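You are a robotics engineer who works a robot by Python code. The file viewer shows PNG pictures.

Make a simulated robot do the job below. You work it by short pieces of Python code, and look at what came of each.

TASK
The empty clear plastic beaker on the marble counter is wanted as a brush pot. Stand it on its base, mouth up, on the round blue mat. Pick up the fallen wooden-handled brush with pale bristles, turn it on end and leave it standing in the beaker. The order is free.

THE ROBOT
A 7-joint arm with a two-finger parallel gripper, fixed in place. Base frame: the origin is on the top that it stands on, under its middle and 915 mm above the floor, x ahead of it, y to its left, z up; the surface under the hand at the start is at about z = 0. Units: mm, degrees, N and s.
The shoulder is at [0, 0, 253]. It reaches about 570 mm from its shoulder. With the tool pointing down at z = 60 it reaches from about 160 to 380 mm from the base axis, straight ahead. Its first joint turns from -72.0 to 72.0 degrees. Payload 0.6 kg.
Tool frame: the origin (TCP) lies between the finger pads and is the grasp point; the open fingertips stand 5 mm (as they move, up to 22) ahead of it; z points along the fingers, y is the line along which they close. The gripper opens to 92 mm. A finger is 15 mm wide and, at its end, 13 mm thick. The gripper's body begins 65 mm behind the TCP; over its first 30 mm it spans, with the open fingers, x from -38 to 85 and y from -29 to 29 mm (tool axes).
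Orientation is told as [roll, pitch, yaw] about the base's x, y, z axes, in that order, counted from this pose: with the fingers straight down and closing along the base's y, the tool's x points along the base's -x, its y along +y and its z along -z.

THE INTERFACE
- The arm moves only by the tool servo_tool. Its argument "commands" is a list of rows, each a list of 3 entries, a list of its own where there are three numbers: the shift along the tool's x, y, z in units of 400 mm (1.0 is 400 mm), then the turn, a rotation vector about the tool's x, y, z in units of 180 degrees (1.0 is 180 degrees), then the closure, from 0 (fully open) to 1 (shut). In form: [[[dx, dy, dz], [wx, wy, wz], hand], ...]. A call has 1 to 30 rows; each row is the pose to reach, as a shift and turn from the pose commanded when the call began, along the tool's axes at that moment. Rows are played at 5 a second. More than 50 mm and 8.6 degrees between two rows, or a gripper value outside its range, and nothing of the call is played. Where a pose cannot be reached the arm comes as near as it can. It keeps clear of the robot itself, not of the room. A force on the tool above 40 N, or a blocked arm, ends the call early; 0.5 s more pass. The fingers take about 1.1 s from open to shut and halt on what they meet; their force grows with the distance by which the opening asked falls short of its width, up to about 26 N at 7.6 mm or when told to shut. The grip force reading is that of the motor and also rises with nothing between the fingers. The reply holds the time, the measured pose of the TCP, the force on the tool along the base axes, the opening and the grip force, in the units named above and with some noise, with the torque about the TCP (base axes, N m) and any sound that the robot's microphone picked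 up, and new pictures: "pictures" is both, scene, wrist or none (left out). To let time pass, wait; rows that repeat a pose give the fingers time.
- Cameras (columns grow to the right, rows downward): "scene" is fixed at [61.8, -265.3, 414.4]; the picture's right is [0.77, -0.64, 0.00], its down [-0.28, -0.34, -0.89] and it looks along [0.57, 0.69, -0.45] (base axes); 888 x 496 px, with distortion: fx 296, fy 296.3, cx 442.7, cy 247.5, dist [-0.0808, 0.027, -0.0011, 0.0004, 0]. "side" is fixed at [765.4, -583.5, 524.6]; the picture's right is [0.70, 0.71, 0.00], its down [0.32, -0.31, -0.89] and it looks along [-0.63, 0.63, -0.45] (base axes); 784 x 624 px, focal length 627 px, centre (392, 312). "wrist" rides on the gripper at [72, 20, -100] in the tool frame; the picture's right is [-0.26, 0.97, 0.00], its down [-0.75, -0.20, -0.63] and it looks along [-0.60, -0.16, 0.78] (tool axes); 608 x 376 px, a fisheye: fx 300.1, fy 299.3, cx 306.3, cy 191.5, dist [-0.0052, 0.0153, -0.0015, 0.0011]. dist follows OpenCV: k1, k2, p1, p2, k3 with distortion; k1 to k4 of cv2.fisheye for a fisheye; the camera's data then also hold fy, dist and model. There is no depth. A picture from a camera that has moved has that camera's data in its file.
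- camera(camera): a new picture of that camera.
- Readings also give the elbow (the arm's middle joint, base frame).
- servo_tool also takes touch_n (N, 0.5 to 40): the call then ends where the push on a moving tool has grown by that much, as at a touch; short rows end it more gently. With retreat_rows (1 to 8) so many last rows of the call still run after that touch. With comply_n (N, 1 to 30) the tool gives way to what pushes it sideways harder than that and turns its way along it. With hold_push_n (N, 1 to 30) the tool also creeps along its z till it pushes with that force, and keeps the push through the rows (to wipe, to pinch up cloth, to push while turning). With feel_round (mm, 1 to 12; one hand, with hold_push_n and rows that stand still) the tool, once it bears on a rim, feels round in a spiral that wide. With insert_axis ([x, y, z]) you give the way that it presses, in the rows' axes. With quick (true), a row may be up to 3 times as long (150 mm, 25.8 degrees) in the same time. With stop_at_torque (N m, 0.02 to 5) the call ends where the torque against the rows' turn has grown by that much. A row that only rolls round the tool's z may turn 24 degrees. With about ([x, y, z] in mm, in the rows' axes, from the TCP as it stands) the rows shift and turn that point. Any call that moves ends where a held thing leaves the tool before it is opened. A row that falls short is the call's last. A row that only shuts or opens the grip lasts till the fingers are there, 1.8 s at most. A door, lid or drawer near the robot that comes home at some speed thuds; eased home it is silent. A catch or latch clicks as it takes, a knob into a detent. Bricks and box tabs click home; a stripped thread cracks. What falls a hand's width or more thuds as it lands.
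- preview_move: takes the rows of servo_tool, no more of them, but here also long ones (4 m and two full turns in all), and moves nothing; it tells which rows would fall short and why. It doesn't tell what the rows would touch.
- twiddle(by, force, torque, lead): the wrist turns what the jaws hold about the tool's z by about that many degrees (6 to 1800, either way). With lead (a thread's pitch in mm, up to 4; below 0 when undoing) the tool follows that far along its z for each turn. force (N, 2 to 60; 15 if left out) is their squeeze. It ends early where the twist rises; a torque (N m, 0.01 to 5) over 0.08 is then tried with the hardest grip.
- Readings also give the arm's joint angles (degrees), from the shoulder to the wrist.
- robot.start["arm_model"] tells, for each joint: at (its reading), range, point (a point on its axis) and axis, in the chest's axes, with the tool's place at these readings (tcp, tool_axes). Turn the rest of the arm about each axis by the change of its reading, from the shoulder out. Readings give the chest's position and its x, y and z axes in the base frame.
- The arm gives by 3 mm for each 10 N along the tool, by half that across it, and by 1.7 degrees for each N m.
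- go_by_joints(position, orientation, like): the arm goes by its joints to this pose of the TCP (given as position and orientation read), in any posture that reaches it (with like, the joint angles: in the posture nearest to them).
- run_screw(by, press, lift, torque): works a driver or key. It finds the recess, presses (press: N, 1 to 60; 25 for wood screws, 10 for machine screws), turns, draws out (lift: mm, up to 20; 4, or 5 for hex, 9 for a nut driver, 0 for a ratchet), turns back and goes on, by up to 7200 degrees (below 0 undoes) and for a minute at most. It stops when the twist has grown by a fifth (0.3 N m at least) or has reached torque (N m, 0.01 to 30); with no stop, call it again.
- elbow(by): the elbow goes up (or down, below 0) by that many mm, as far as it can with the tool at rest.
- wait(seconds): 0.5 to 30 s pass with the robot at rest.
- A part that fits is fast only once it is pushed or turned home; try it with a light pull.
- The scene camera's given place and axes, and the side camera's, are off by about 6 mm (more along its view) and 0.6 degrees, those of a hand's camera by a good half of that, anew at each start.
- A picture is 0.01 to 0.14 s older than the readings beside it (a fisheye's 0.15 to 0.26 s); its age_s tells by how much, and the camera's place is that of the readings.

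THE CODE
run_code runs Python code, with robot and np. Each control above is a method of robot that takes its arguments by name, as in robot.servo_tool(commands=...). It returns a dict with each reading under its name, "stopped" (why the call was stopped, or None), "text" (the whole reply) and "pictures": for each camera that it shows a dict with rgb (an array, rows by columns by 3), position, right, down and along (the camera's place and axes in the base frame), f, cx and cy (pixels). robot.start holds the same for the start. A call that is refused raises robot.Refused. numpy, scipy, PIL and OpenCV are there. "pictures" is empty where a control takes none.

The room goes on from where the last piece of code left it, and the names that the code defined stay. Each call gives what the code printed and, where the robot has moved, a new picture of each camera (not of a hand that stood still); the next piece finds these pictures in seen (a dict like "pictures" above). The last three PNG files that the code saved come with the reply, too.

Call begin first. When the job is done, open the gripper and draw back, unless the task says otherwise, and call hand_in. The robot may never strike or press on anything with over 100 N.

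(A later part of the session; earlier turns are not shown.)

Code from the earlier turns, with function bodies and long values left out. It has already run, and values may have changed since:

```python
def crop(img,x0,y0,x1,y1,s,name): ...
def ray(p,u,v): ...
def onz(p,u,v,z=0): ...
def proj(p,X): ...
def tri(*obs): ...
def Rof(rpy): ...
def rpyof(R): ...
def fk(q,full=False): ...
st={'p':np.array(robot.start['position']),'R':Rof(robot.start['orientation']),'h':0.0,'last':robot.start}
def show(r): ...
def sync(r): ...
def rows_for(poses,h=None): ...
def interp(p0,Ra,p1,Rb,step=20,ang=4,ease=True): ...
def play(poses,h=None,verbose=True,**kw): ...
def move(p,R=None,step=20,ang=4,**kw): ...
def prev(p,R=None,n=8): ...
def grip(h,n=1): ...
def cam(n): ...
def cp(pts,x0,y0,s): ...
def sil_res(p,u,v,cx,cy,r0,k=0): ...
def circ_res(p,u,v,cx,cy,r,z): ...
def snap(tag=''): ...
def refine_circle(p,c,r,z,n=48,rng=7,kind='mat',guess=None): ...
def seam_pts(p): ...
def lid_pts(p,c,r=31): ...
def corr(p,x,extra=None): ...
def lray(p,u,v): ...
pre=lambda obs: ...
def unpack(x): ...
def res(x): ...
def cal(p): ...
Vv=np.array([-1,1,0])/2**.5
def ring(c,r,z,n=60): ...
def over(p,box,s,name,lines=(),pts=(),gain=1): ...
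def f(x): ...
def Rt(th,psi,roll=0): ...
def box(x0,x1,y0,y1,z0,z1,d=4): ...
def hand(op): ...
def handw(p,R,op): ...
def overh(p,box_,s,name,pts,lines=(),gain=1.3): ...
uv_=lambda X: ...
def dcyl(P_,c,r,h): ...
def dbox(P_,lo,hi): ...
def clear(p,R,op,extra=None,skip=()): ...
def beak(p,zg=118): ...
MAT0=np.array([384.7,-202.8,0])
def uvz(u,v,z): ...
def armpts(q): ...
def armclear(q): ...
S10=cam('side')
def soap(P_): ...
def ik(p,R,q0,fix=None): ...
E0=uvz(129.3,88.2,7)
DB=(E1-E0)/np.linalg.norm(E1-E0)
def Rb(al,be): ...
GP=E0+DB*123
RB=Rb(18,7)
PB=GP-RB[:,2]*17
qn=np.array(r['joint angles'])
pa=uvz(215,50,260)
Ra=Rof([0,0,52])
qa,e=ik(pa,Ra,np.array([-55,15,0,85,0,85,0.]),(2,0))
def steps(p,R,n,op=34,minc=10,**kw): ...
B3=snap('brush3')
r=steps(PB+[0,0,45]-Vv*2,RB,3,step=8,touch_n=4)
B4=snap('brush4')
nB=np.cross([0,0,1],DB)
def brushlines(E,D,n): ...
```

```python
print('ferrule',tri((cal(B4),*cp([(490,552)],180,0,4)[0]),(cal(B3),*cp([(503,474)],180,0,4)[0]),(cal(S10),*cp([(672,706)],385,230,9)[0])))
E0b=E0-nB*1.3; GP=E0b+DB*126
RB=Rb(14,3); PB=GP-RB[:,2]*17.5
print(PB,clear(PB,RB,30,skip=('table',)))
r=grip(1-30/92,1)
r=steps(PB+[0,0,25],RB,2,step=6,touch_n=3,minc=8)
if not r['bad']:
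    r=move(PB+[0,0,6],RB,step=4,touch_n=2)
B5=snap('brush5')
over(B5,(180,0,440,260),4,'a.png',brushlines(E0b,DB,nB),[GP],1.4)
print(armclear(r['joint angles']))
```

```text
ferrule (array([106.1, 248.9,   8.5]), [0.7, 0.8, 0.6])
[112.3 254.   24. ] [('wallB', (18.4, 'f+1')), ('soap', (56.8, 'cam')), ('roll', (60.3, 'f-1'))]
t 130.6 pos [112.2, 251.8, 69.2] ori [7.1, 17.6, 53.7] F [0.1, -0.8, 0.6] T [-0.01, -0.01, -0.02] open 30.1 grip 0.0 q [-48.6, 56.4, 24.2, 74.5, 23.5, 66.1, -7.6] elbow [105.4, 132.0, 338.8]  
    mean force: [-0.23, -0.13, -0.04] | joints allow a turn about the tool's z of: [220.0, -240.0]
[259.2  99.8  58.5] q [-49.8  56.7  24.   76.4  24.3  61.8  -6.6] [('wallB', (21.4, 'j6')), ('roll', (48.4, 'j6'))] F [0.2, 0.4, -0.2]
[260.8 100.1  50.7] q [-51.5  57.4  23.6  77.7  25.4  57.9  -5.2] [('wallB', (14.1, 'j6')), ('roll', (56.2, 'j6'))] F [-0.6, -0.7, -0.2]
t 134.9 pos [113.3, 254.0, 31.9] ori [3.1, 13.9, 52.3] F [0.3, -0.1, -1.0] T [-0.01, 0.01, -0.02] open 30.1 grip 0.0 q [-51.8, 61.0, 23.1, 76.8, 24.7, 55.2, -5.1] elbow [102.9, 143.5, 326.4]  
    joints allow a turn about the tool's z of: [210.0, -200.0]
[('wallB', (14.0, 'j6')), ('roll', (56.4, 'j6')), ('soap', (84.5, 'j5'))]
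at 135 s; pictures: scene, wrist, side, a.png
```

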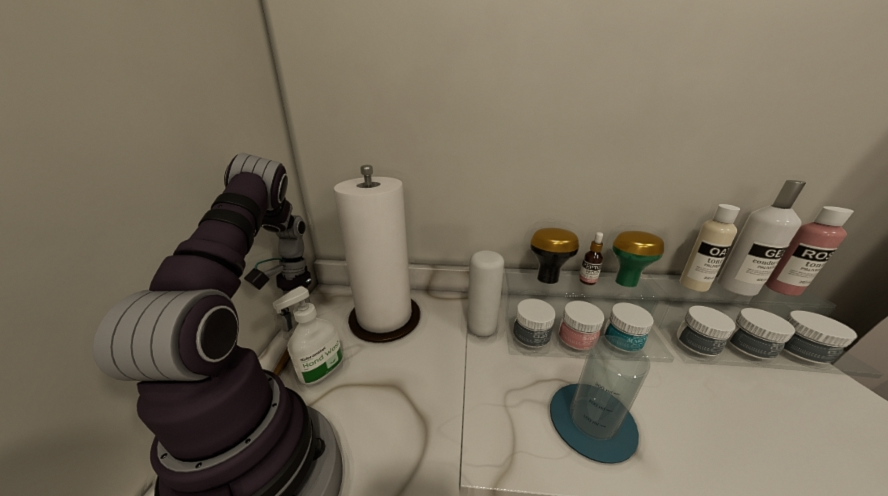

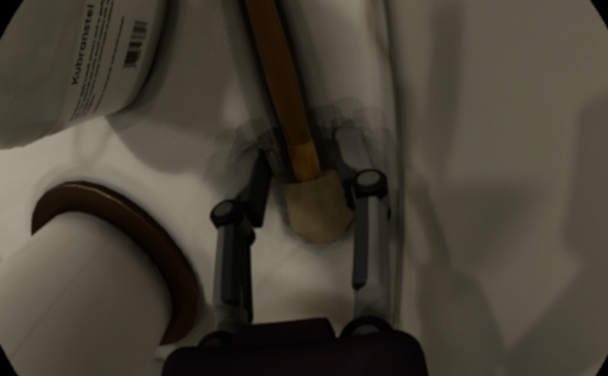

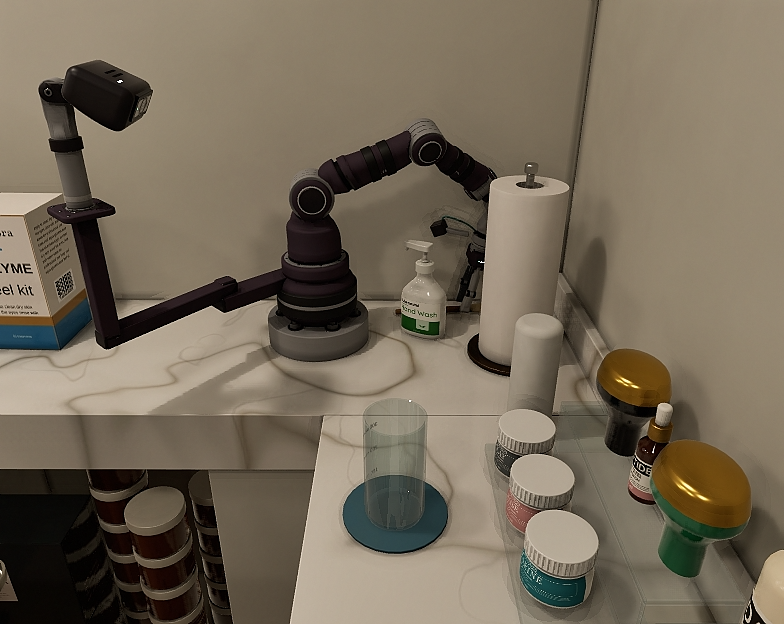

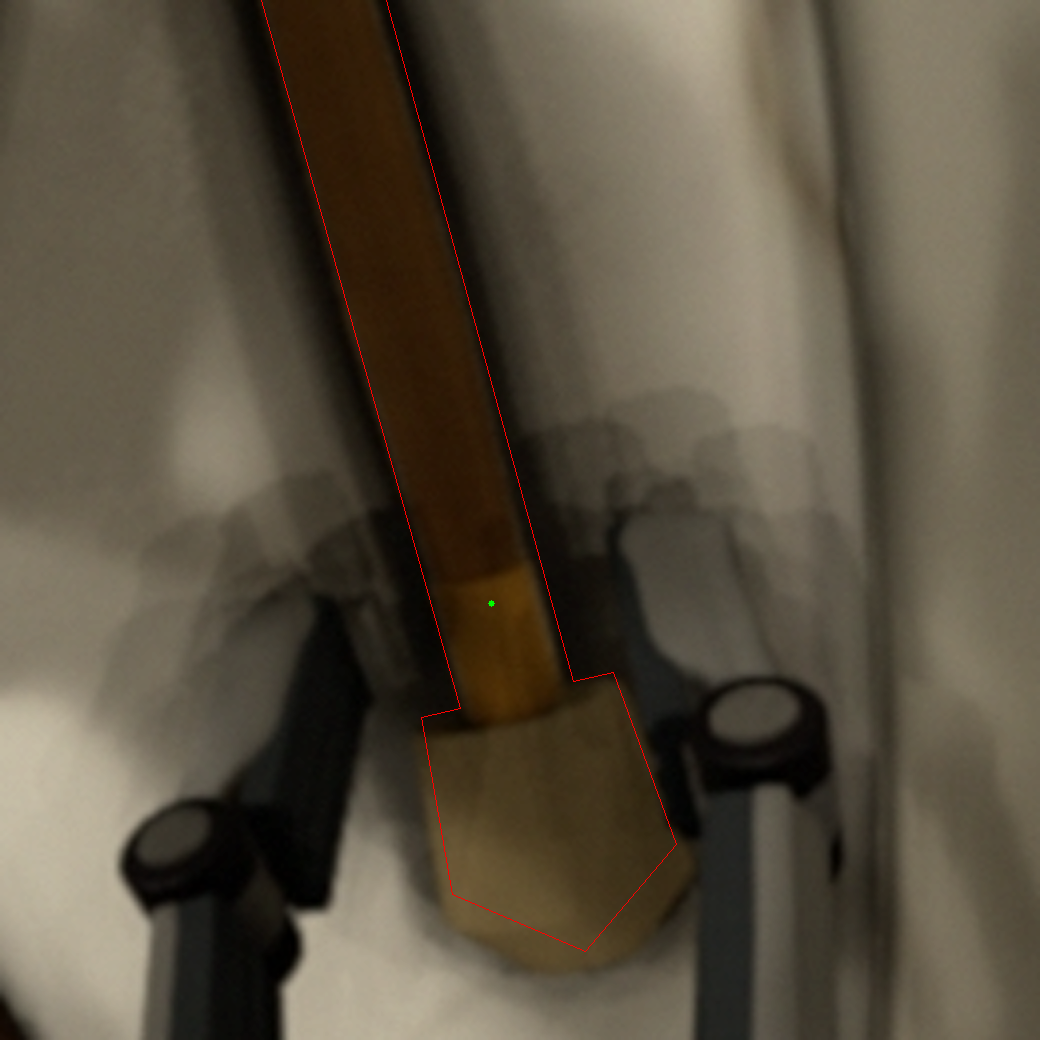

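```python
p0=st['p']-DB*2
r=move(p0,RB)
r=play(interp(st['p'],RB,p0-[0,0,11],RB,0.8,4,False),touch_n=2)
r=robot.wait(seconds=0.6);show(r); zc=r['position'][2]
if r['position'][2]<28:
    r=move(st['p']+[0,0,1.3])
    r=grip(1-18/92,2)
    r=grip(1-5/92,4)
    r=robot.wait(seconds=0.6);show(r)
B6=snap('grasp')
over(B6,(180,0,440,260),4,'a.png',brushlines(E0b,DB,nB),[GP],1.5)
```

```text
t 136.0 pos [111.6, 253.6, 29.7] ori [3.1, 13.9, 52.3] F [-0.2, 0.1, 0.1] T [0.0, -0.01, -0.01] open 30.1 grip 0.0 q [-51.5, 60.8, 23.4, 77.8, 24.6, 54.5, -4.9] elbow [103.4, 143.5, 328.8]  
    joints allow a turn about the tool's z of: [210.0, -200.0]
t 138.9 pos [111.4, 254.7, 23.2] ori [3.1, 13.9, 52.3] F [0.6, 0.0, -0.6] T [-0.01, -0.03, 0.01] open 30.1 grip 0.1 q [-51.7, 62.3, 23.1, 77.2, 24.3, 53.5, -4.9] elbow [102.2, 145.8, 321.8] STOP stopped in row 12: the force on the tool changed by as much as was asked; the commanded pose now lies on the row's line, as far along as the tool got
    joints allow a turn about the tool's z of: [210.0, -200.0] | stopped in row 12: the force on the tool changed by as much as was asked; the commanded pose now lies on the row's line, as far along as the tool got
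!! ended off aim by 4.8
t 139.5 pos [111.4, 254.7, 23.2] ori [3.1, 13.9, 52.3] F [-0.1, 0.7, 0.2] T [0.01, 0.0, -0.01] open 30.1 grip 0.0 q [-51.7, 62.3, 23.1, 77.3, 24.3, 53.5, -4.9] elbow [102.2, 145.8, 321.8]  
    mean force: [0.19, -0.04, 0.49]
t 140.2 pos [111.2, 253.6, 26.0] ori [3.1, 13.9, 52.3] F [0.3, -0.2, 0.3] T [-0.03, -0.02, 0.02] open 30.1 grip 0.0 q [-51.6, 61.9, 23.2, 77.4, 24.4, 53.8, -4.9] elbow [102.2, 146.6, 323.0]  
    joints allow a turn about the tool's z of: [210.0, -200.0]
t 141.1 pos [111.2, 253.6, 26.1] ori [3.1, 13.9, 52.3] F [-0.5, -0.1, -0.1] T [-0.01, 0.02, 0.02] open 18.0 grip 0.1 q [-51.6, 61.9, 23.2, 77.4, 24.4, 53.8, -4.9] elbow [102.2, 146.6, 323.0]  
    mean force: [-0.07, 0.1, -0.06] | joints allow a turn about the tool's z of: [210.0, -200.0]
t 142.5 pos [111.2, 253.6, 26.1] ori [3.1, 13.9, 52.3] F [-0.6, 0.1, 0.0] T [0.01, 0.03, 0.01] open 12.1 grip 21.6 q [-51.6, 61.9, 23.2, 77.4, 24.4, 53.8, -4.9] elbow [102.2, 146.6, 323.0]  
    mean force: [-0.04, 0.05, 0.04] | joints allow a turn about the tool's z of: [210.0, -200.0]
t 143.1 pos [111.2, 253.6, 26.1] ori [3.1, 13.9, 52.3] F [-0.1, -0.5, -0.9] T [-0.03, 0.0, -0.01] open 12.1 grip 21.9 q [-51.6, 61.9, 23.2, 77.4, 24.4, 53.8, -4.9] elbow [102.2, 146.6, 323.0]  
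    mean force: [0.04, -0.13, -0.23]
at 144 s; pictures: scene, wrist, side, a.png
```

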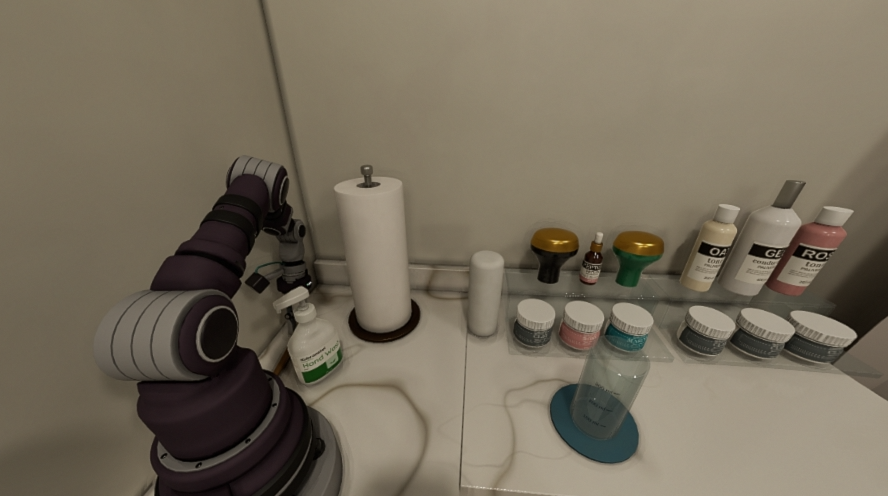

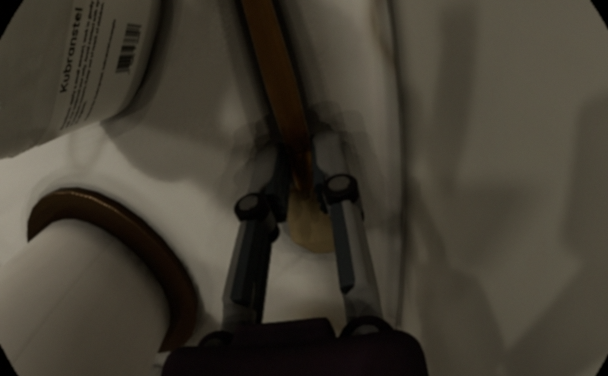

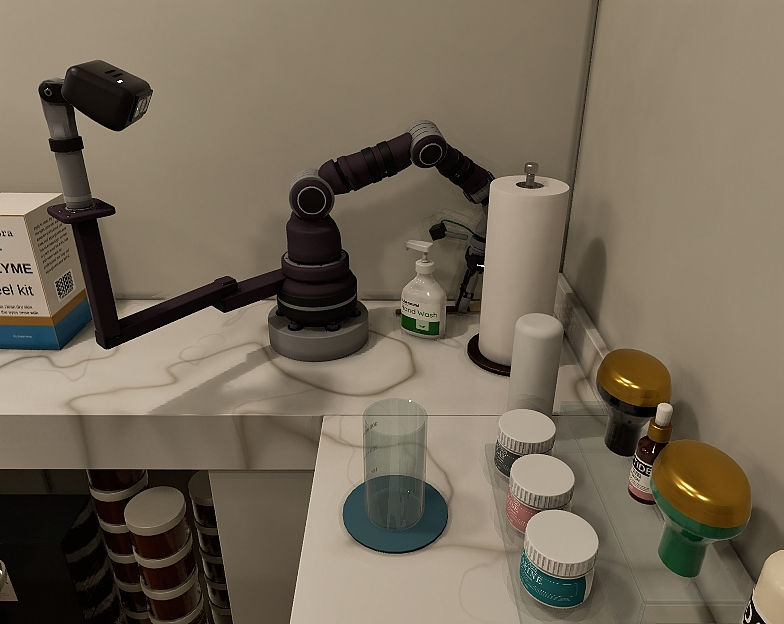

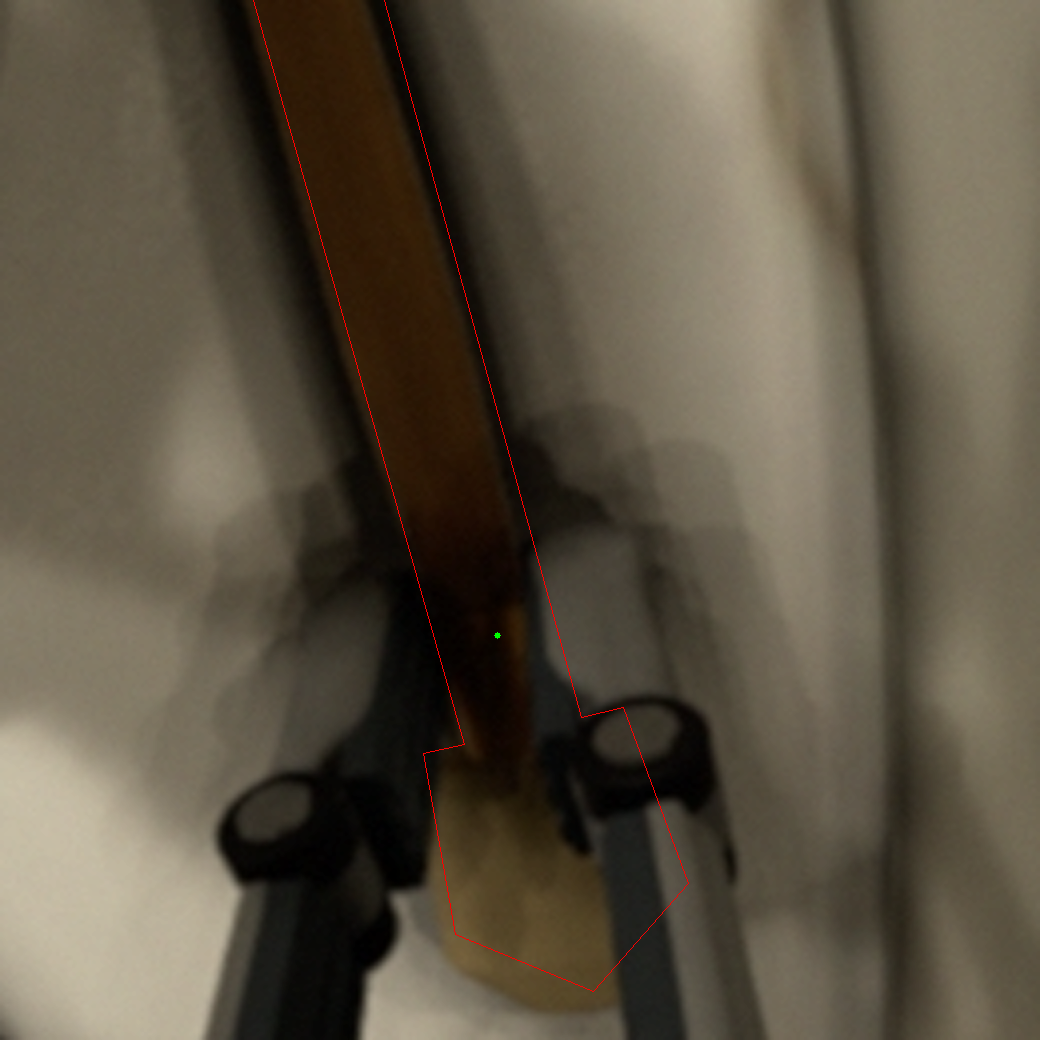

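```python
r=grip(1-19/92,2)
r=play(interp(st['p'],RB,st['p']-[0,0,1.5],RB,0.5,4,False),touch_n=2)
r=grip(1-4/92,4)
r=robot.wait(seconds=0.6);show(r)
PGR=np.array(r['position']);RGR=Rof(r['orientation'])
r=move(st['p']+[0,0,35]-Vv*4,step=5)
r=robot.wait(seconds=1);show(r)
B7=snap('lift')
S11=cam('side');crop(S11['rgb'],385,200,505,340,7,'a.png')
```

```text
t 144.4 pos [111.2, 253.6, 26.1] ori [3.1, 13.9, 52.3] F [0.6, -0.1, 0.2] T [0.01, -0.02, 0.0] open 19.3 grip 0.2 q [-51.6, 61.9, 23.2, 77.4, 24.4, 53.8, -4.9] elbow [102.2, 146.6, 323.0]  
    mean force: [-0.24, -0.24, 0.0] | joints allow a turn about the tool's z of: [210.0, -200.0]
t 146.0 pos [111.0, 252.8, 23.5] ori [3.1, 13.9, 52.3] F [-0.4, 0.5, 1.3] T [0.0, -0.04, 0.0] open 19.3 grip 0.1 q [-51.7, 62.3, 23.1, 77.2, 24.3, 53.6, -4.9] elbow [104.1, 145.9, 325.3] STOP stopped in row 3: the force on the tool changed by as much as was asked; the commanded pose now lies on the row's line, as far along as the tool got
    joints allow a turn about the tool's z of: [210.0, -200.0] | stopped in row 3: the force on the tool changed by as much as was asked; the commanded pose now lies on the row's line, as far along as the tool got
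!! ended off aim by 2.0
t 147.3 pos [111.0, 252.9, 23.6] ori [3.1, 13.9, 52.3] F [-1.0, 0.2, 0.4] T [0.0, -0.03, 0.01] open 11.7 grip 18.4 q [-51.7, 62.2, 23.1, 77.2, 24.3, 53.6, -4.8] elbow [104.1, 145.9, 325.3]  
    mean force: [-0.08, 0.11, 0.22] | joints allow a turn about the tool's z of: [210.0, -200.0]
t 147.9 pos [111.0, 252.8, 23.6] ori [3.1, 13.9, 52.3] F [0.4, -0.1, -0.5] T [0.0, -0.04, -0.02] open 11.7 grip 18.5 q [-51.7, 62.2, 23.1, 77.2, 24.3, 53.6, -4.8] elbow [104.1, 145.9, 325.3]  
    mean force: [-0.38, 0.04, 0.32]
t 150.7 pos [114.6, 251.0, 59.2] ori [3.1, 13.9, 52.3] F [0.0, 0.0, -0.7] T [-0.02, 0.0, 0.01] open 11.7 grip 17.1 q [-50.4, 54.9, 23.7, 79.7, 25.0, 58.6, -5.3] elbow [96.4, 133.6, 345.1]  
    joints allow a turn about the tool's z of: [210.0, -210.0]
t 151.7 pos [114.6, 251.0, 59.2] ori [3.1, 13.9, 52.3] F [-0.2, -0.3, -0.2] T [0.01, -0.02, 0.02] open 11.7 grip 17.8 q [-50.4, 54.9, 23.7, 79.7, 25.0, 58.6, -5.3] elbow [96.4, 133.6, 345.1]  
    mean force: [0.01, -0.28, -0.37]
at 152 s; pictures: scene, wrist, side, a.png
```

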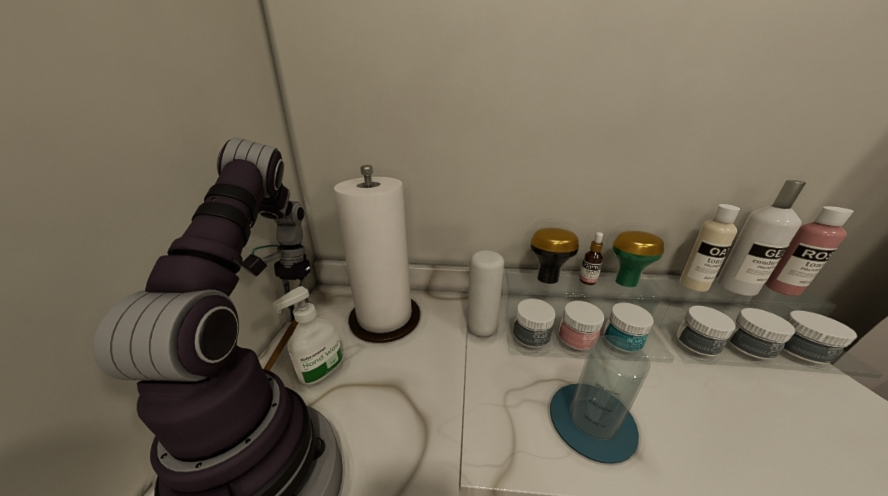

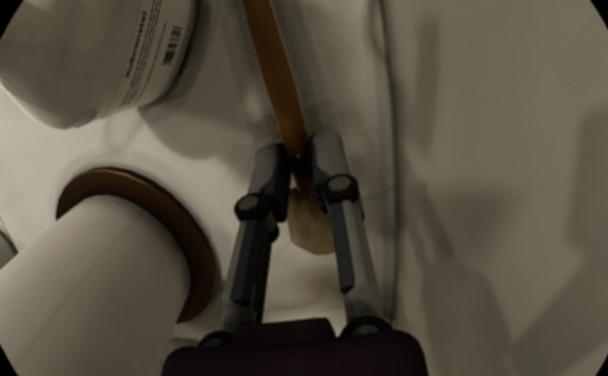

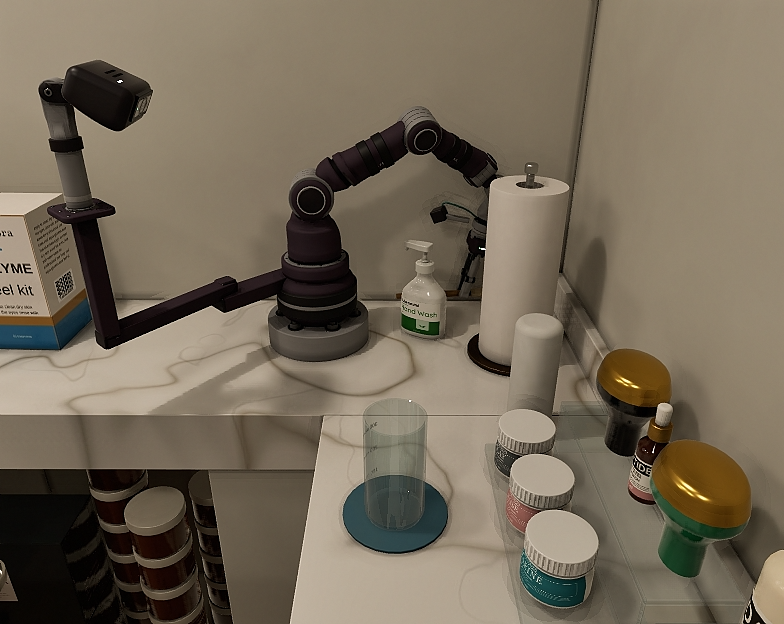

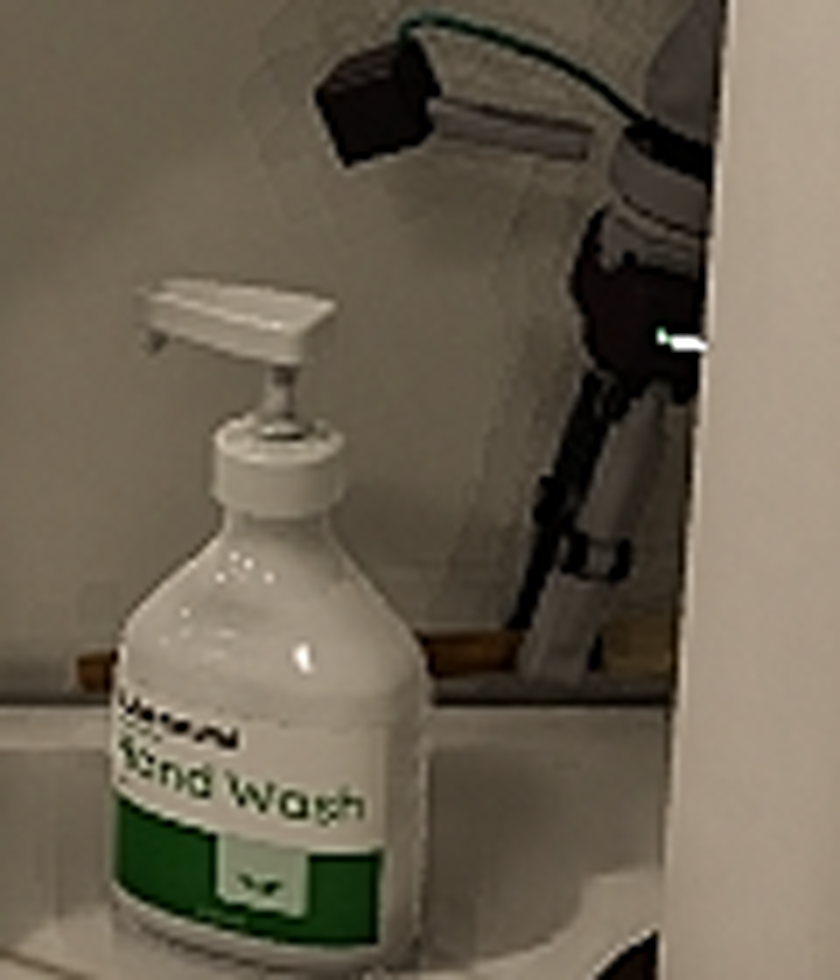

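```python
Et=RGR.T@(E0b-PGR); Dt=RGR.T@DB; nt=RGR.T@nB; print(Et,Dt*100)
BRt=np.vstack([Et+Dt*s+nt*w+np.cross(Dt,nt)*k for s in np.arange(0,180,4) for w in ((-7,7) if s<138 else (-16,0,16)) for k in(-7,7)])
def brw(p,R): return BRt@R.T+p
def selfd(p,R,q):
    Bp=brw(p,R); d=min(np.linalg.norm(Bp-c,axis=1).min()-r for v in armpts(q).values() for c,r in v)
    return round(min(d,dcyl(Bp,(0,0),75,190).min(),dcyl(Bp,(0,0),60,300).min()),1)
def pol(r,a,z): return np.array([r*np.cos(np.radians(a)),r*np.sin(np.radians(a)),z])
WAY=[(st['p'].copy(),st['R'].copy()),(uvz(255,88,190),Rb(12,4)),(uvz(235,68,290),Rt(3,55)),(pol(222,52,340),Rt(15,50)),(pol(222,30,340),Rt(15,30)),(pol(235,5,335),Rt(20,5)),(pol(300,-18,320),Rt(45,-18)),(pol(400,-27,300),Rt(76,-27))]
q=np.array(r['joint angles'])
for (pa,Ra),(pb,Rb_) in zip(WAY[:-1],WAY[1:]):
    for p,R in interp(pa,Ra,pb,Rb_,np.linalg.norm(pb-pa)/3+1e-6,1000,False):
        q,e=ik(p,R,q); print(uv_(p),q,round(e,1),clear(p,R,12,brw(p,R))[:2],armclear(q)[:1],selfd(p,R,q))
```

```text
[120.7   0.4  47.1] [-97.1  -0.5 -24.1]
[256.5  93.5 102.3] [-48.8  45.6  25.   82.   25.8  65.1  -5.7] 0.0 [('soap', (25.6, 'held')), ('wallB', (27.3, 'body'))] [('wallB', (23.1, 'j6'))] 74.0
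[255.7  90.8 146.2] [-49.1  38.2  23.9  79.9  26.5  73.8  -7. ] 0.0 [('soap', (26.4, 'held')), ('wallB', (30.5, 'body'))] [('wallB', (27.2, 'j6'))] 72.2
[255.  88. 190.] [-52.   32.5  18.5  74.4  25.8  84.2  -8.5] 0.0 [('soap', (25.8, 'held')), ('wallB', (33.8, 'body'))] [('wallB', (31.3, 'j6'))] 70.5
[248.3  81.3 223.3] [-52.7  23.2  16.9  77.8  26.1  85.5 -10.1] 0.0 [('soap', (22.4, 'held')), ('wallB', (39.3, 'body'))] [('wallB', (35.5, 'j6'))] 62.8
[241.7  74.7 256.7] [-57.2  15.   10.3  78.5  25.1  88.1 -11.7] 0.0 [('soap', (38.8, 'held')), ('wallB', (44.9, 'body'))] [('wallB', (39.9, 'j6'))] 60.5
[235.  68. 290.] [-69.    8.   -5.7  77.8  14.5  91.4  -6.1] 0.0 [('wallB', (50.6, 'body')), ('soap', (60.2, 'held'))] [('wallB', (44.7, 'j6'))] 64.6
[230.1  54.4 306.7] [-69.    2.1 -12.2  80.1  -6.9  90.9  10.3] 0.0 [('roll', (52.7, 'held')), ('wallB', (65.1, 'body'))] [('wallB', (60.0, 'j6'))] 59.7
[225.2  40.7 323.3] [-59.8  -2.3  -8.4  80.2 -20.4  91.1  20.1] 0.0 [('roll', (53.0, 'held')), ('soap', (77.4, 'held'))] [('wallB', (75.0, 'j6'))] 56.1
[220.3  27.1 340. ] [-57.4  -6.5  -9.2  80.1 -21.8  91.5  19.8] 0.0 [('roll', (61.0, 'held')), ('soap', (86.8, 'held'))] [('wallB', (89.0, 'j6'))] 53.9
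[218.4  -1.1 340. ] [-51.1  -7.4 -10.5  80.9 -23.8  91.5  20.8] 0.0 [('roll', (52.2, 'held')), ('soap', (89.5, 'held'))] [('wallB', (98.9, 'elbow'))] 50.3
[216.4 -29.3 340. ] [-45.8  -7.3 -12.8  80.8 -25.   91.6  21.2] 0.0 [('roll', (49.6, 'held')), ('soap', (94.4, 'held'))] [('wallB', (99.9, 'elbow'))] 50.4
[214.4 -57.5 340. ] [-42.1  -6.3 -16.2  79.6 -25.   91.6  20.6] 0.0 [('roll', (47.0, 'held')), ('soap', (100.0, 'held'))] [('wallB', (101.7, 'elbow'))] 54.2
[203.  -88.7 338.3] [-23.5  -7.6  -8.7  81.9 -31.5  88.8  24.6] 0.0 [('roll', (55.3, 'held')), ('soap', (104.9, 'held'))] [('wallB', (98.7, 'elbow'))] 55.8
[ 191.5 -119.9  336.7] [ -6.5  -8.2  -1.6  83.6 -31.2  85.8  23.1] 0.0 [('roll', (74.6, 'f+1')), ('soap', (112.8, 'held'))] [('wallB', (95.5, 'elbow'))] 62.4
[ 180.  -151.1  335. ] [  6.7  -8.    3.9  84.5 -26.5  82.8  19.1] 0.0 [('roll', (99.5, 'f+1')), ('soap', (124.0, 'held'))] [('wallB', (95.4, 'elbow'))] 73.7
[ 165.4 -189.8  330. ] [ 21.  -12.8  10.2  94.1 -14.4  69.7   6.8] 0.0 [('roll', (134.8, 'f+1')), ('soap', (147.5, 'held'))] [('wallB', (80.7, 'elbow'))] 99.6
[ 150.8 -228.6  325. ] [ 26.2 -14.4   9.4 101.5  -8.8  55.6   2.6] 0.0 [('roll', (169.9, 'f+1')), ('wcyl', (172.1, 'held'))] [('wallB', (77.1, 'elbow'))] 128.4
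[ 136.2 -267.3  320. ] [ 29.1 -13.2   7.8 107.4  -4.9  40.6   2. ] 0.0 [('wcyl', (162.2, 'held')), ('beaker', (163.7, 'held'))] [('wallB', (82.0, 'elbow'))] 158.4
[ 132.  -305.   313.3] [ 30.5  -9.3   7.  113.5  -2.6  20.3  -0.1] 0.0 [('beaker', (106.9, 'held')), ('wcyl', (154.3, 'held'))] [('wallB', (95.0, 'elbow'))] 158.5
[ 127.8 -342.7  306.7] [ 31.4  -1.7   6.2 116.8  -0.9  -0.7  -0.8] 0.0 [('beaker', (54.4, 'held')), ('riser', (143.2, 'held'))] [('wallB', (109.5, 'upper'))] 158.5
[ 123.6 -380.4  300. ] [ 31.8   9.6   5.4 115.7   0.8 -21.2  -0.5] 0.0 [('beaker', (36.4, 'held')), ('riser', (137.1, 'held'))] [('wallB', (109.5, 'upper'))] 158.5
at 152 s; pictures: none, as the robot has not moved
```

```python
for p,R in WAY[1:6]:
    r=steps(p,R,2,step=12,ang=3,minc=12)
    print('  open',r['opening'],r['grip_force'],'self',selfd(st['p'],st['R'],np.array(r['joint angles'])))
    if r['bad'] or r['opening']<9: break
```

```text
[257.   92.1 124.4] q [-48.7  41.8  24.8  81.3  26.   69.1  -5.7] [('wallB', (24.9, 'j6')), ('roll', (48.5, 'j6'))] F [-0.6, -0.4, 0.2]
[255.5  88.9 190.1] q [-52.5  33.1  18.4  73.7  26.3  84.5  -8.6] [('wallB', (29.8, 'j6')), ('roll', (80.1, 'j6'))] F [-0.6, 0.3, 0.0]
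  open 11.7 18.0 self 70.5
[245.1  77.2 240.6] q [-54.9  19.4  13.9  78.1  26.4  86.5 -10.9] [('wallB', (37.0, 'j6')), ('soap', (121.3, 'upper'))] F [-0.2, 0.6, -0.6]
[235.3  68.4 290.3] q [-70.4   8.8  -5.7  77.1  21.8  91.2 -11.5] [('wallB', (44.1, 'j6')), ('soap', (121.3, 'upper'))] F [-0.3, 0.5, -0.8]
  open 11.7 17.9 self 64.6
[228.   48.  313.6] q [-70.    0.1 -16.7  80.5 -18.3  90.5  19.6] [('wallB', (67.3, 'j6')), ('soap', (121.3, 'upper'))] F [-0.7, -0.2, -0.2]
[221.5  27.  340.4] q [-62.9  -5.6 -16.   79.2 -30.9  91.3  28. ] [('wallB', (89.0, 'j6')), ('soap', (121.3, 'upper'))] F [-0.4, -0.4, -0.8]
  open 11.7 17.8 self 53.9
[216.4 -15.3 340.7] q [-52.4  -6.9 -17.2  80.4 -35.7  91.3  30.9] [('wallB', (101.5, 'elbow')), ('soap', (121.3, 'upper'))] F [-0.8, 0.4, -0.1]
[213.4 -56.1 340.8] q [-46.7  -6.  -22.1  79.1 -34.9  91.5  29.7] [('wallB', (103.9, 'elbow')), ('soap', (121.3, 'upper'))] F [1.0, 0.0, 0.8]
  open 11.7 17.9 self 54.2
[ 197.4 -103.2  339.1] q [-16.6  -6.6  -9.2  81.1 -45.   87.4  35.1] [('wallB', (100.9, 'elbow')), ('soap', (121.3, 'upper'))] F [-0.1, 0.2, -0.4]
[ 179.6 -152.2  334.4] q [ 18.7  -7.1  11.   83.3 -42.7  81.7  31.2] [('wallB', (97.2, 'elbow')), ('soap', (121.3, 'upper'))] F [0.7, -0.4, -0.1]
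  open 11.7 18.2 self 73.7
at 171 s; pictures: scene, wrist, side
```

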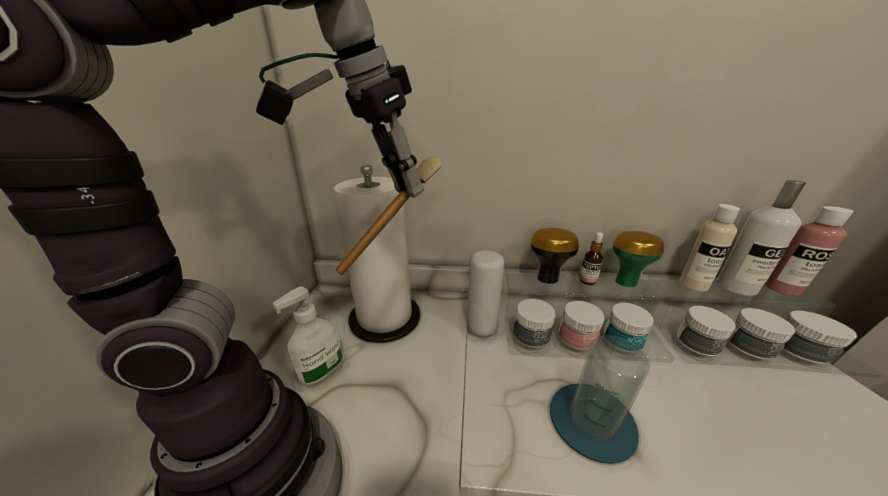

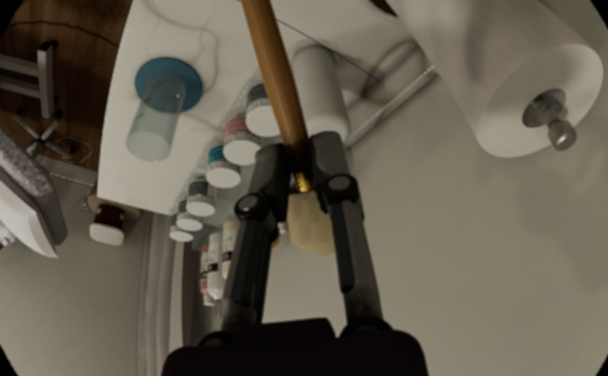

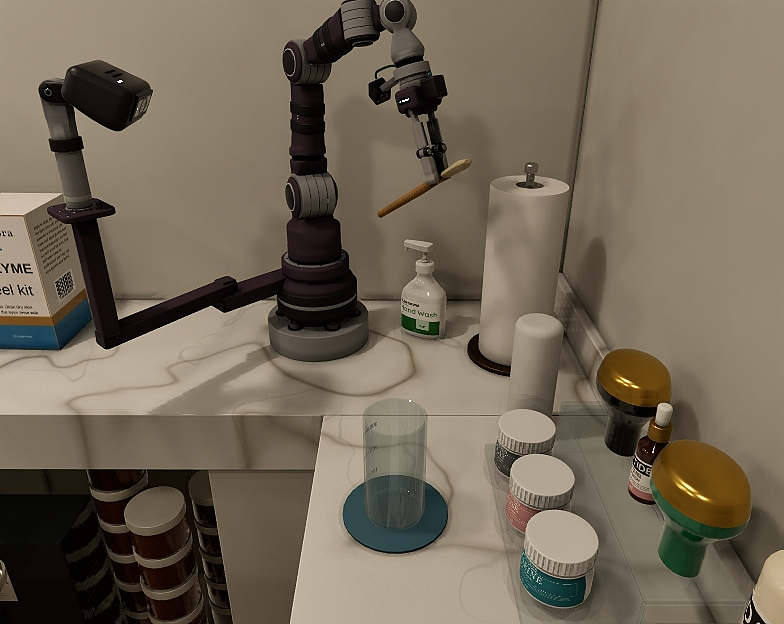

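```python
for p,R in [WAY[6],(pol(415,-27.8,305),Rt(72,-28))]:
    r=steps(p,R,2,step=12,ang=3,minc=12)
    if r['bad'] or r['opening']<9: break
robot.wait(seconds=0.5)
S12,C12=cam('side'),cam('scene')
pm,Rm=np.array(r['position']),Rof(r['orientation'])
Ew=pm+Rm@Et; Dw=Rm@Dt; print(Ew,Dw*100,r['opening'])
L=[np.array([Ew,Ew+Dw*178]),ring(MAT0,33,3),ring(MAT0,33.5,134)]
over(S12,(320,180,480,560),3,'a.png',L,[],1.3)
over(C12,(520,150,740,480),3,'b.png',L,[],1.3)
```

```text
[ 156.8 -209.1  328.8] q [ 42.8 -15.1  21.1  97.6 -25.5  62.1  11.9] [('wallB', (74.3, 'elbow')), ('soap', (121.3, 'upper'))] F [0.8, 0.6, -0.5]
[ 134.6 -266.4  319.2] q [ 49.6 -15.2  21.7 108.4 -14.5  39.6   6.1] [('wallB', (76.5, 'elbow')), ('soap', (121.3, 'upper'))] F [0.3, -0.3, -0.5]
[ 126.6 -331.6  313.2] q [ 51.3  -4.3  24.4 111.4  -3.9  14.    0.3] [('wallB', (109.5, 'upper')), ('soap', (121.3, 'upper'))] F [0.1, -1.0, -0.7]
[ 120.5 -395.8  306.1] q [ 48.5  13.   24.9 106.7   5.8 -10.8  -2.9] [('wallB', (109.5, 'upper')), ('scam', (121.0, 'elbow'))] F [-0.1, 0.1, -0.3]
[ 371.6 -197.8  176.7] [ 6.2 -3.9 99.7] 11.7
at 181 s; pictures: scene, wrist, side, a.png, b.png
```

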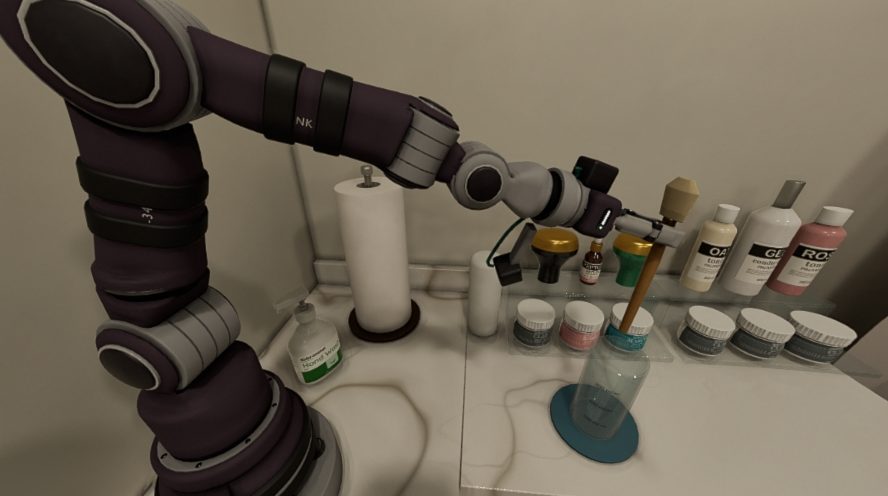

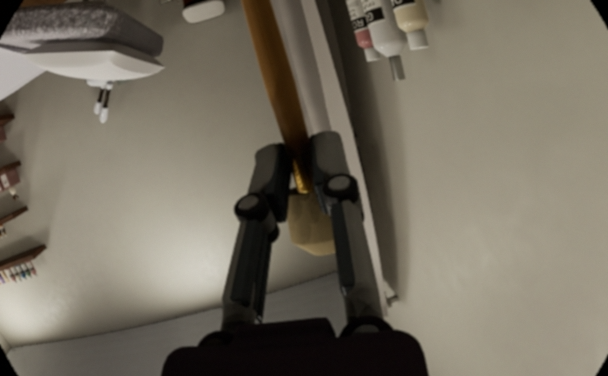

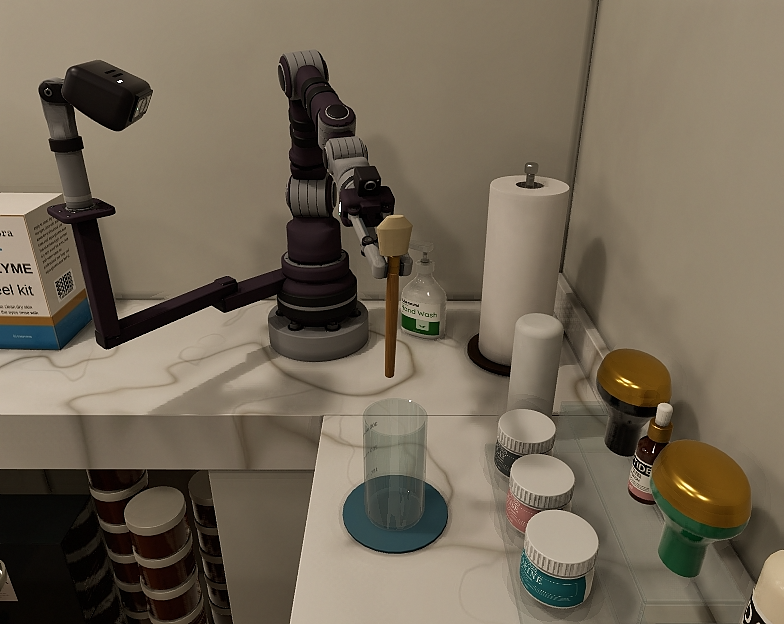

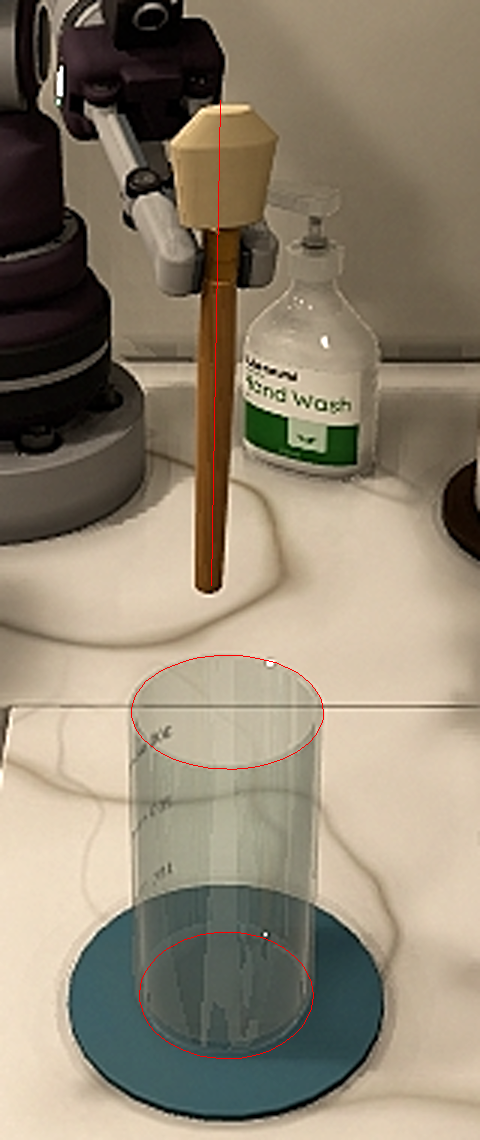

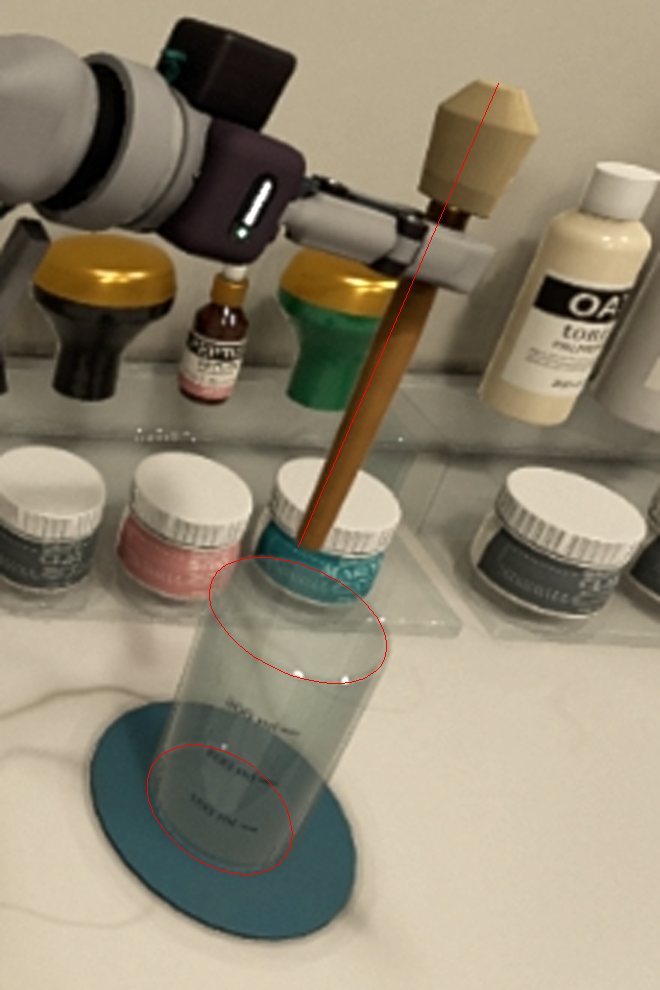

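```python
Em,er=tri((cal(S12),*cp([(208,590)],320,180,3)[0]),(cal(C12),*cp([(309,546)],520,150,3)[0]))
Tm,er2=tri((cal(S12),*cp([(225,108)],320,180,3)[0]),(cal(C12),*cp([(500,84)],520,150,3)[0]))
print(Em,er,Tm,er2,Rm.T@(Em-pm),Et,np.linalg.norm(Tm-Em))
Et2=(Rm.T@(Em-pm)+Et)/2
BC=MAT0+np.array([-0.3,-1.0,0])
def dwall(P_):
    rr=np.hypot(P_[:,0]-BC[0],P_[:,1]-BC[1]); dr=np.abs(rr-33)-1.2; dz=P_[:,2]-134.5
    return np.where(dz>0,np.hypot(np.maximum(dr,0),dz),dr).min()
rad=pol(1,-28,0)
def pose_for(phi,e,z):
    R=Rt(76-phi,-28); return BC+rad*e+[0,0,z]-R@Et2,R
for phi in(4,8,12,16,19):
  for e in(-22,-16,-8,0):
    row=[]
    for z in(7,10,13,16,19):
        p,R=pose_for(phi,e,z)
        row.append(tuple(round(float(dwall(np.vstack(list(handw(p,R,op).values())))),1) for op in(12,22)))
    p,R=pose_for(phi,e,10); ax=np.array([p+R@(Et2+Dt*s) for s in np.arange(0,138,3)])
    print(phi,e,row,'brush',round(dwall(ax)-7,1))
```

```text
[ 373.6 -201.   177.3] [0.2, 0.2] [ 385.4 -205.   352.9] [0.5, 0.5] [119.2  -1.4  50. ] [120.7   0.4  47.1] 176.11350116119937
4 -22 [(-1.1, -1.2), (-1.1, -1.2), (-1.1, -1.2), (1.1, -0.6), (3.5, 2.0)] brush 2.8
4 -16 [(-1.2, -1.2), (-1.2, -1.2), (-1.0, -0.6), (2.3, 1.4), (5.3, 3.7)] brush 8.8
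4 -8 [(-1.2, -1.1), (-1.1, -1.1), (-0.8, -0.7), (2.3, 2.4), (5.3, 5.4)] brush 16.8
4 0 [(-1.2, -1.2), (-1.2, -1.1), (1.5, 0.2), (4.3, 2.5), (6.9, 5.4)] brush 15.9
8 -22 [(-1.2, -1.2), (-1.2, -1.2), (0.2, -0.8), (3.2, 1.8), (6.2, 4.2)] brush 2.8
8 -16 [(-1.1, -1.2), (-1.0, -1.2), (0.2, 0.3), (3.2, 3.3), (6.2, 6.1)] brush 8.8
8 -8 [(-1.1, -1.2), (0.5, -1.0), (2.7, 0.6), (5.3, 3.3), (7.8, 5.3)] brush 14.9
8 0 [(1.0, -1.2), (2.2, -0.4), (3.1, 0.3), (4.0, 1.0), (4.8, 1.7)] brush 7.1
12 -22 [(-1.1, -1.1), (-0.6, -0.9), (1.4, 0.5), (3.7, 3.5), (6.5, 6.5)] brush 2.8
12 -16 [(-0.8, -1.2), (1.4, -0.7), (3.5, 0.9), (5.9, 3.6), (8.2, 5.0)] brush 8.8
12 -8 [(0.6, -1.0), (1.6, -1.0), (2.4, -0.8), (3.4, 0.1), (4.3, 0.9)] brush 5.9
12 0 [(-1.2, -1.1), (-1.0, -1.1), (-1.0, -1.1), (-1.0, -1.1), (-1.0, -1.0)] brush -1.9
16 -22 [(0.0, -1.0), (2.4, 0.2), (4.7, 1.8), (6.0, 2.7), (7.1, 3.5)] brush 2.8
16 -16 [(0.0, -1.2), (0.0, -1.1), (1.2, -1.1), (2.4, -1.0), (3.5, 0.3)] brush 4.5
16 -8 [(-1.1, -1.2), (-1.1, -1.2), (-1.1, -1.2), (-1.1, -1.2), (-1.0, -1.2)] brush -3.0
16 0 [(-1.1, -1.2), (-1.1, -1.2), (-1.1, -1.2), (-1.1, -1.2), (-1.1, -1.2)] brush -8.0
19 -22 [(-0.3, -1.2), (-0.3, -1.2), (-0.3, -1.2), (1.0, -1.1), (2.3, -0.0)] brush 2.8
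19 -16 [(-1.2, -1.2), (-1.2, -1.2), (-1.2, -1.2), (-1.2, -1.2), (-1.2, -1.2)] brush -2.3
19 -8 [(-1.2, -1.1), (-1.2, -1.1), (-1.2, -1.1), (-1.2, -1.1), (-1.2, -1.1)] brush -8.0
19 0 [(-1.2, -1.2), (-1.2, -1.2), (-1.2, -1.2), (-1.2, -1.2), (-1.2, -1.2)] brush -7.9
at 181 s; pictures: none, as the robot has not moved
```

```python
def pose_for(phi,e,z):
    R=Rt(76-phi,-28); return BC+rad*e+[0,0,z]-R@Et2,R
p,R=pose_for(7,-5,150); r=move(p,R,step=8)
p,R=pose_for(10,-12,70); r=move(p,R,step=6,touch_n=2.5)
if not r['bad']:
    p,R=pose_for(11,-16,28); r=move(p,R,step=5,touch_n=2.5)
robot.wait(seconds=0.5)
print(p, armclear(r['joint angles']))
S13,C13=cam('side'),cam('scene')
pm,Rm=np.array(r['position']),Rof(r['orientation'])
Ew=pm+Rm@Et2; Dw=Rm@Dt; print(Ew,(Ew-BC)@rad,r['opening'])
L=[np.array([Ew,Ew+Dw*178]),ring(BC,33,3),ring(BC,34,134)]
over(S13,(320,310,480,560),4,'a.png',L,[],1.3)
over(C13,(530,280,700,470),5,'b.png',L,[],1.3)
```

```text
t 182.7 pos [375.9, -203.7, 280.2] ori [0.1, -69.2, -28.4] F [0.2, -0.3, 0.0] T [0.02, 0.02, -0.02] open 11.7 grip 18.3 q [46.9, 19.7, 24.3, 103.4, 7.1, -11.3, -4.5] elbow [64.2, -54.2, 426.6]  
    joints allow a turn about the tool's z of: [180.0, -170.0]
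t 187.1 pos [375.5, -200.8, 200.0] ori [0.3, -66.3, -28.6] F [-0.2, 0.6, 0.2] T [-0.01, 0.0, -0.01] open 11.7 grip 17.8 q [47.3, 33.7, 26.1, 108.3, 9.6, -26.5, -7.4] elbow [90.3, -83.5, 399.0]  
    joints allow a turn about the tool's z of: [190.0, -180.0]
t 190.1 pos [374.4, -200.4, 156.9] ori [0.6, -65.4, -29.0] F [0.0, 0.0, -0.2] T [0.0, -0.02, 0.01] open 11.7 grip 17.6 q [45.9, 42.4, 24.0, 108.6, 8.6, -34.4, -9.1] elbow [103.4, -96.2, 380.9]  
    joints allow a turn about the tool's z of: [200.0, -260.0]
[ 376.4 -199.   157.2] [('scam', (82.4, 'elbow')), ('wallB', (109.5, 'upper')), ('soap', (121.3, 'upper'))]
[ 369.3 -197.6   27.6] -16.230912834012663 11.7
at 191 s; pictures: scene, wrist, side, a.png, b.png
```

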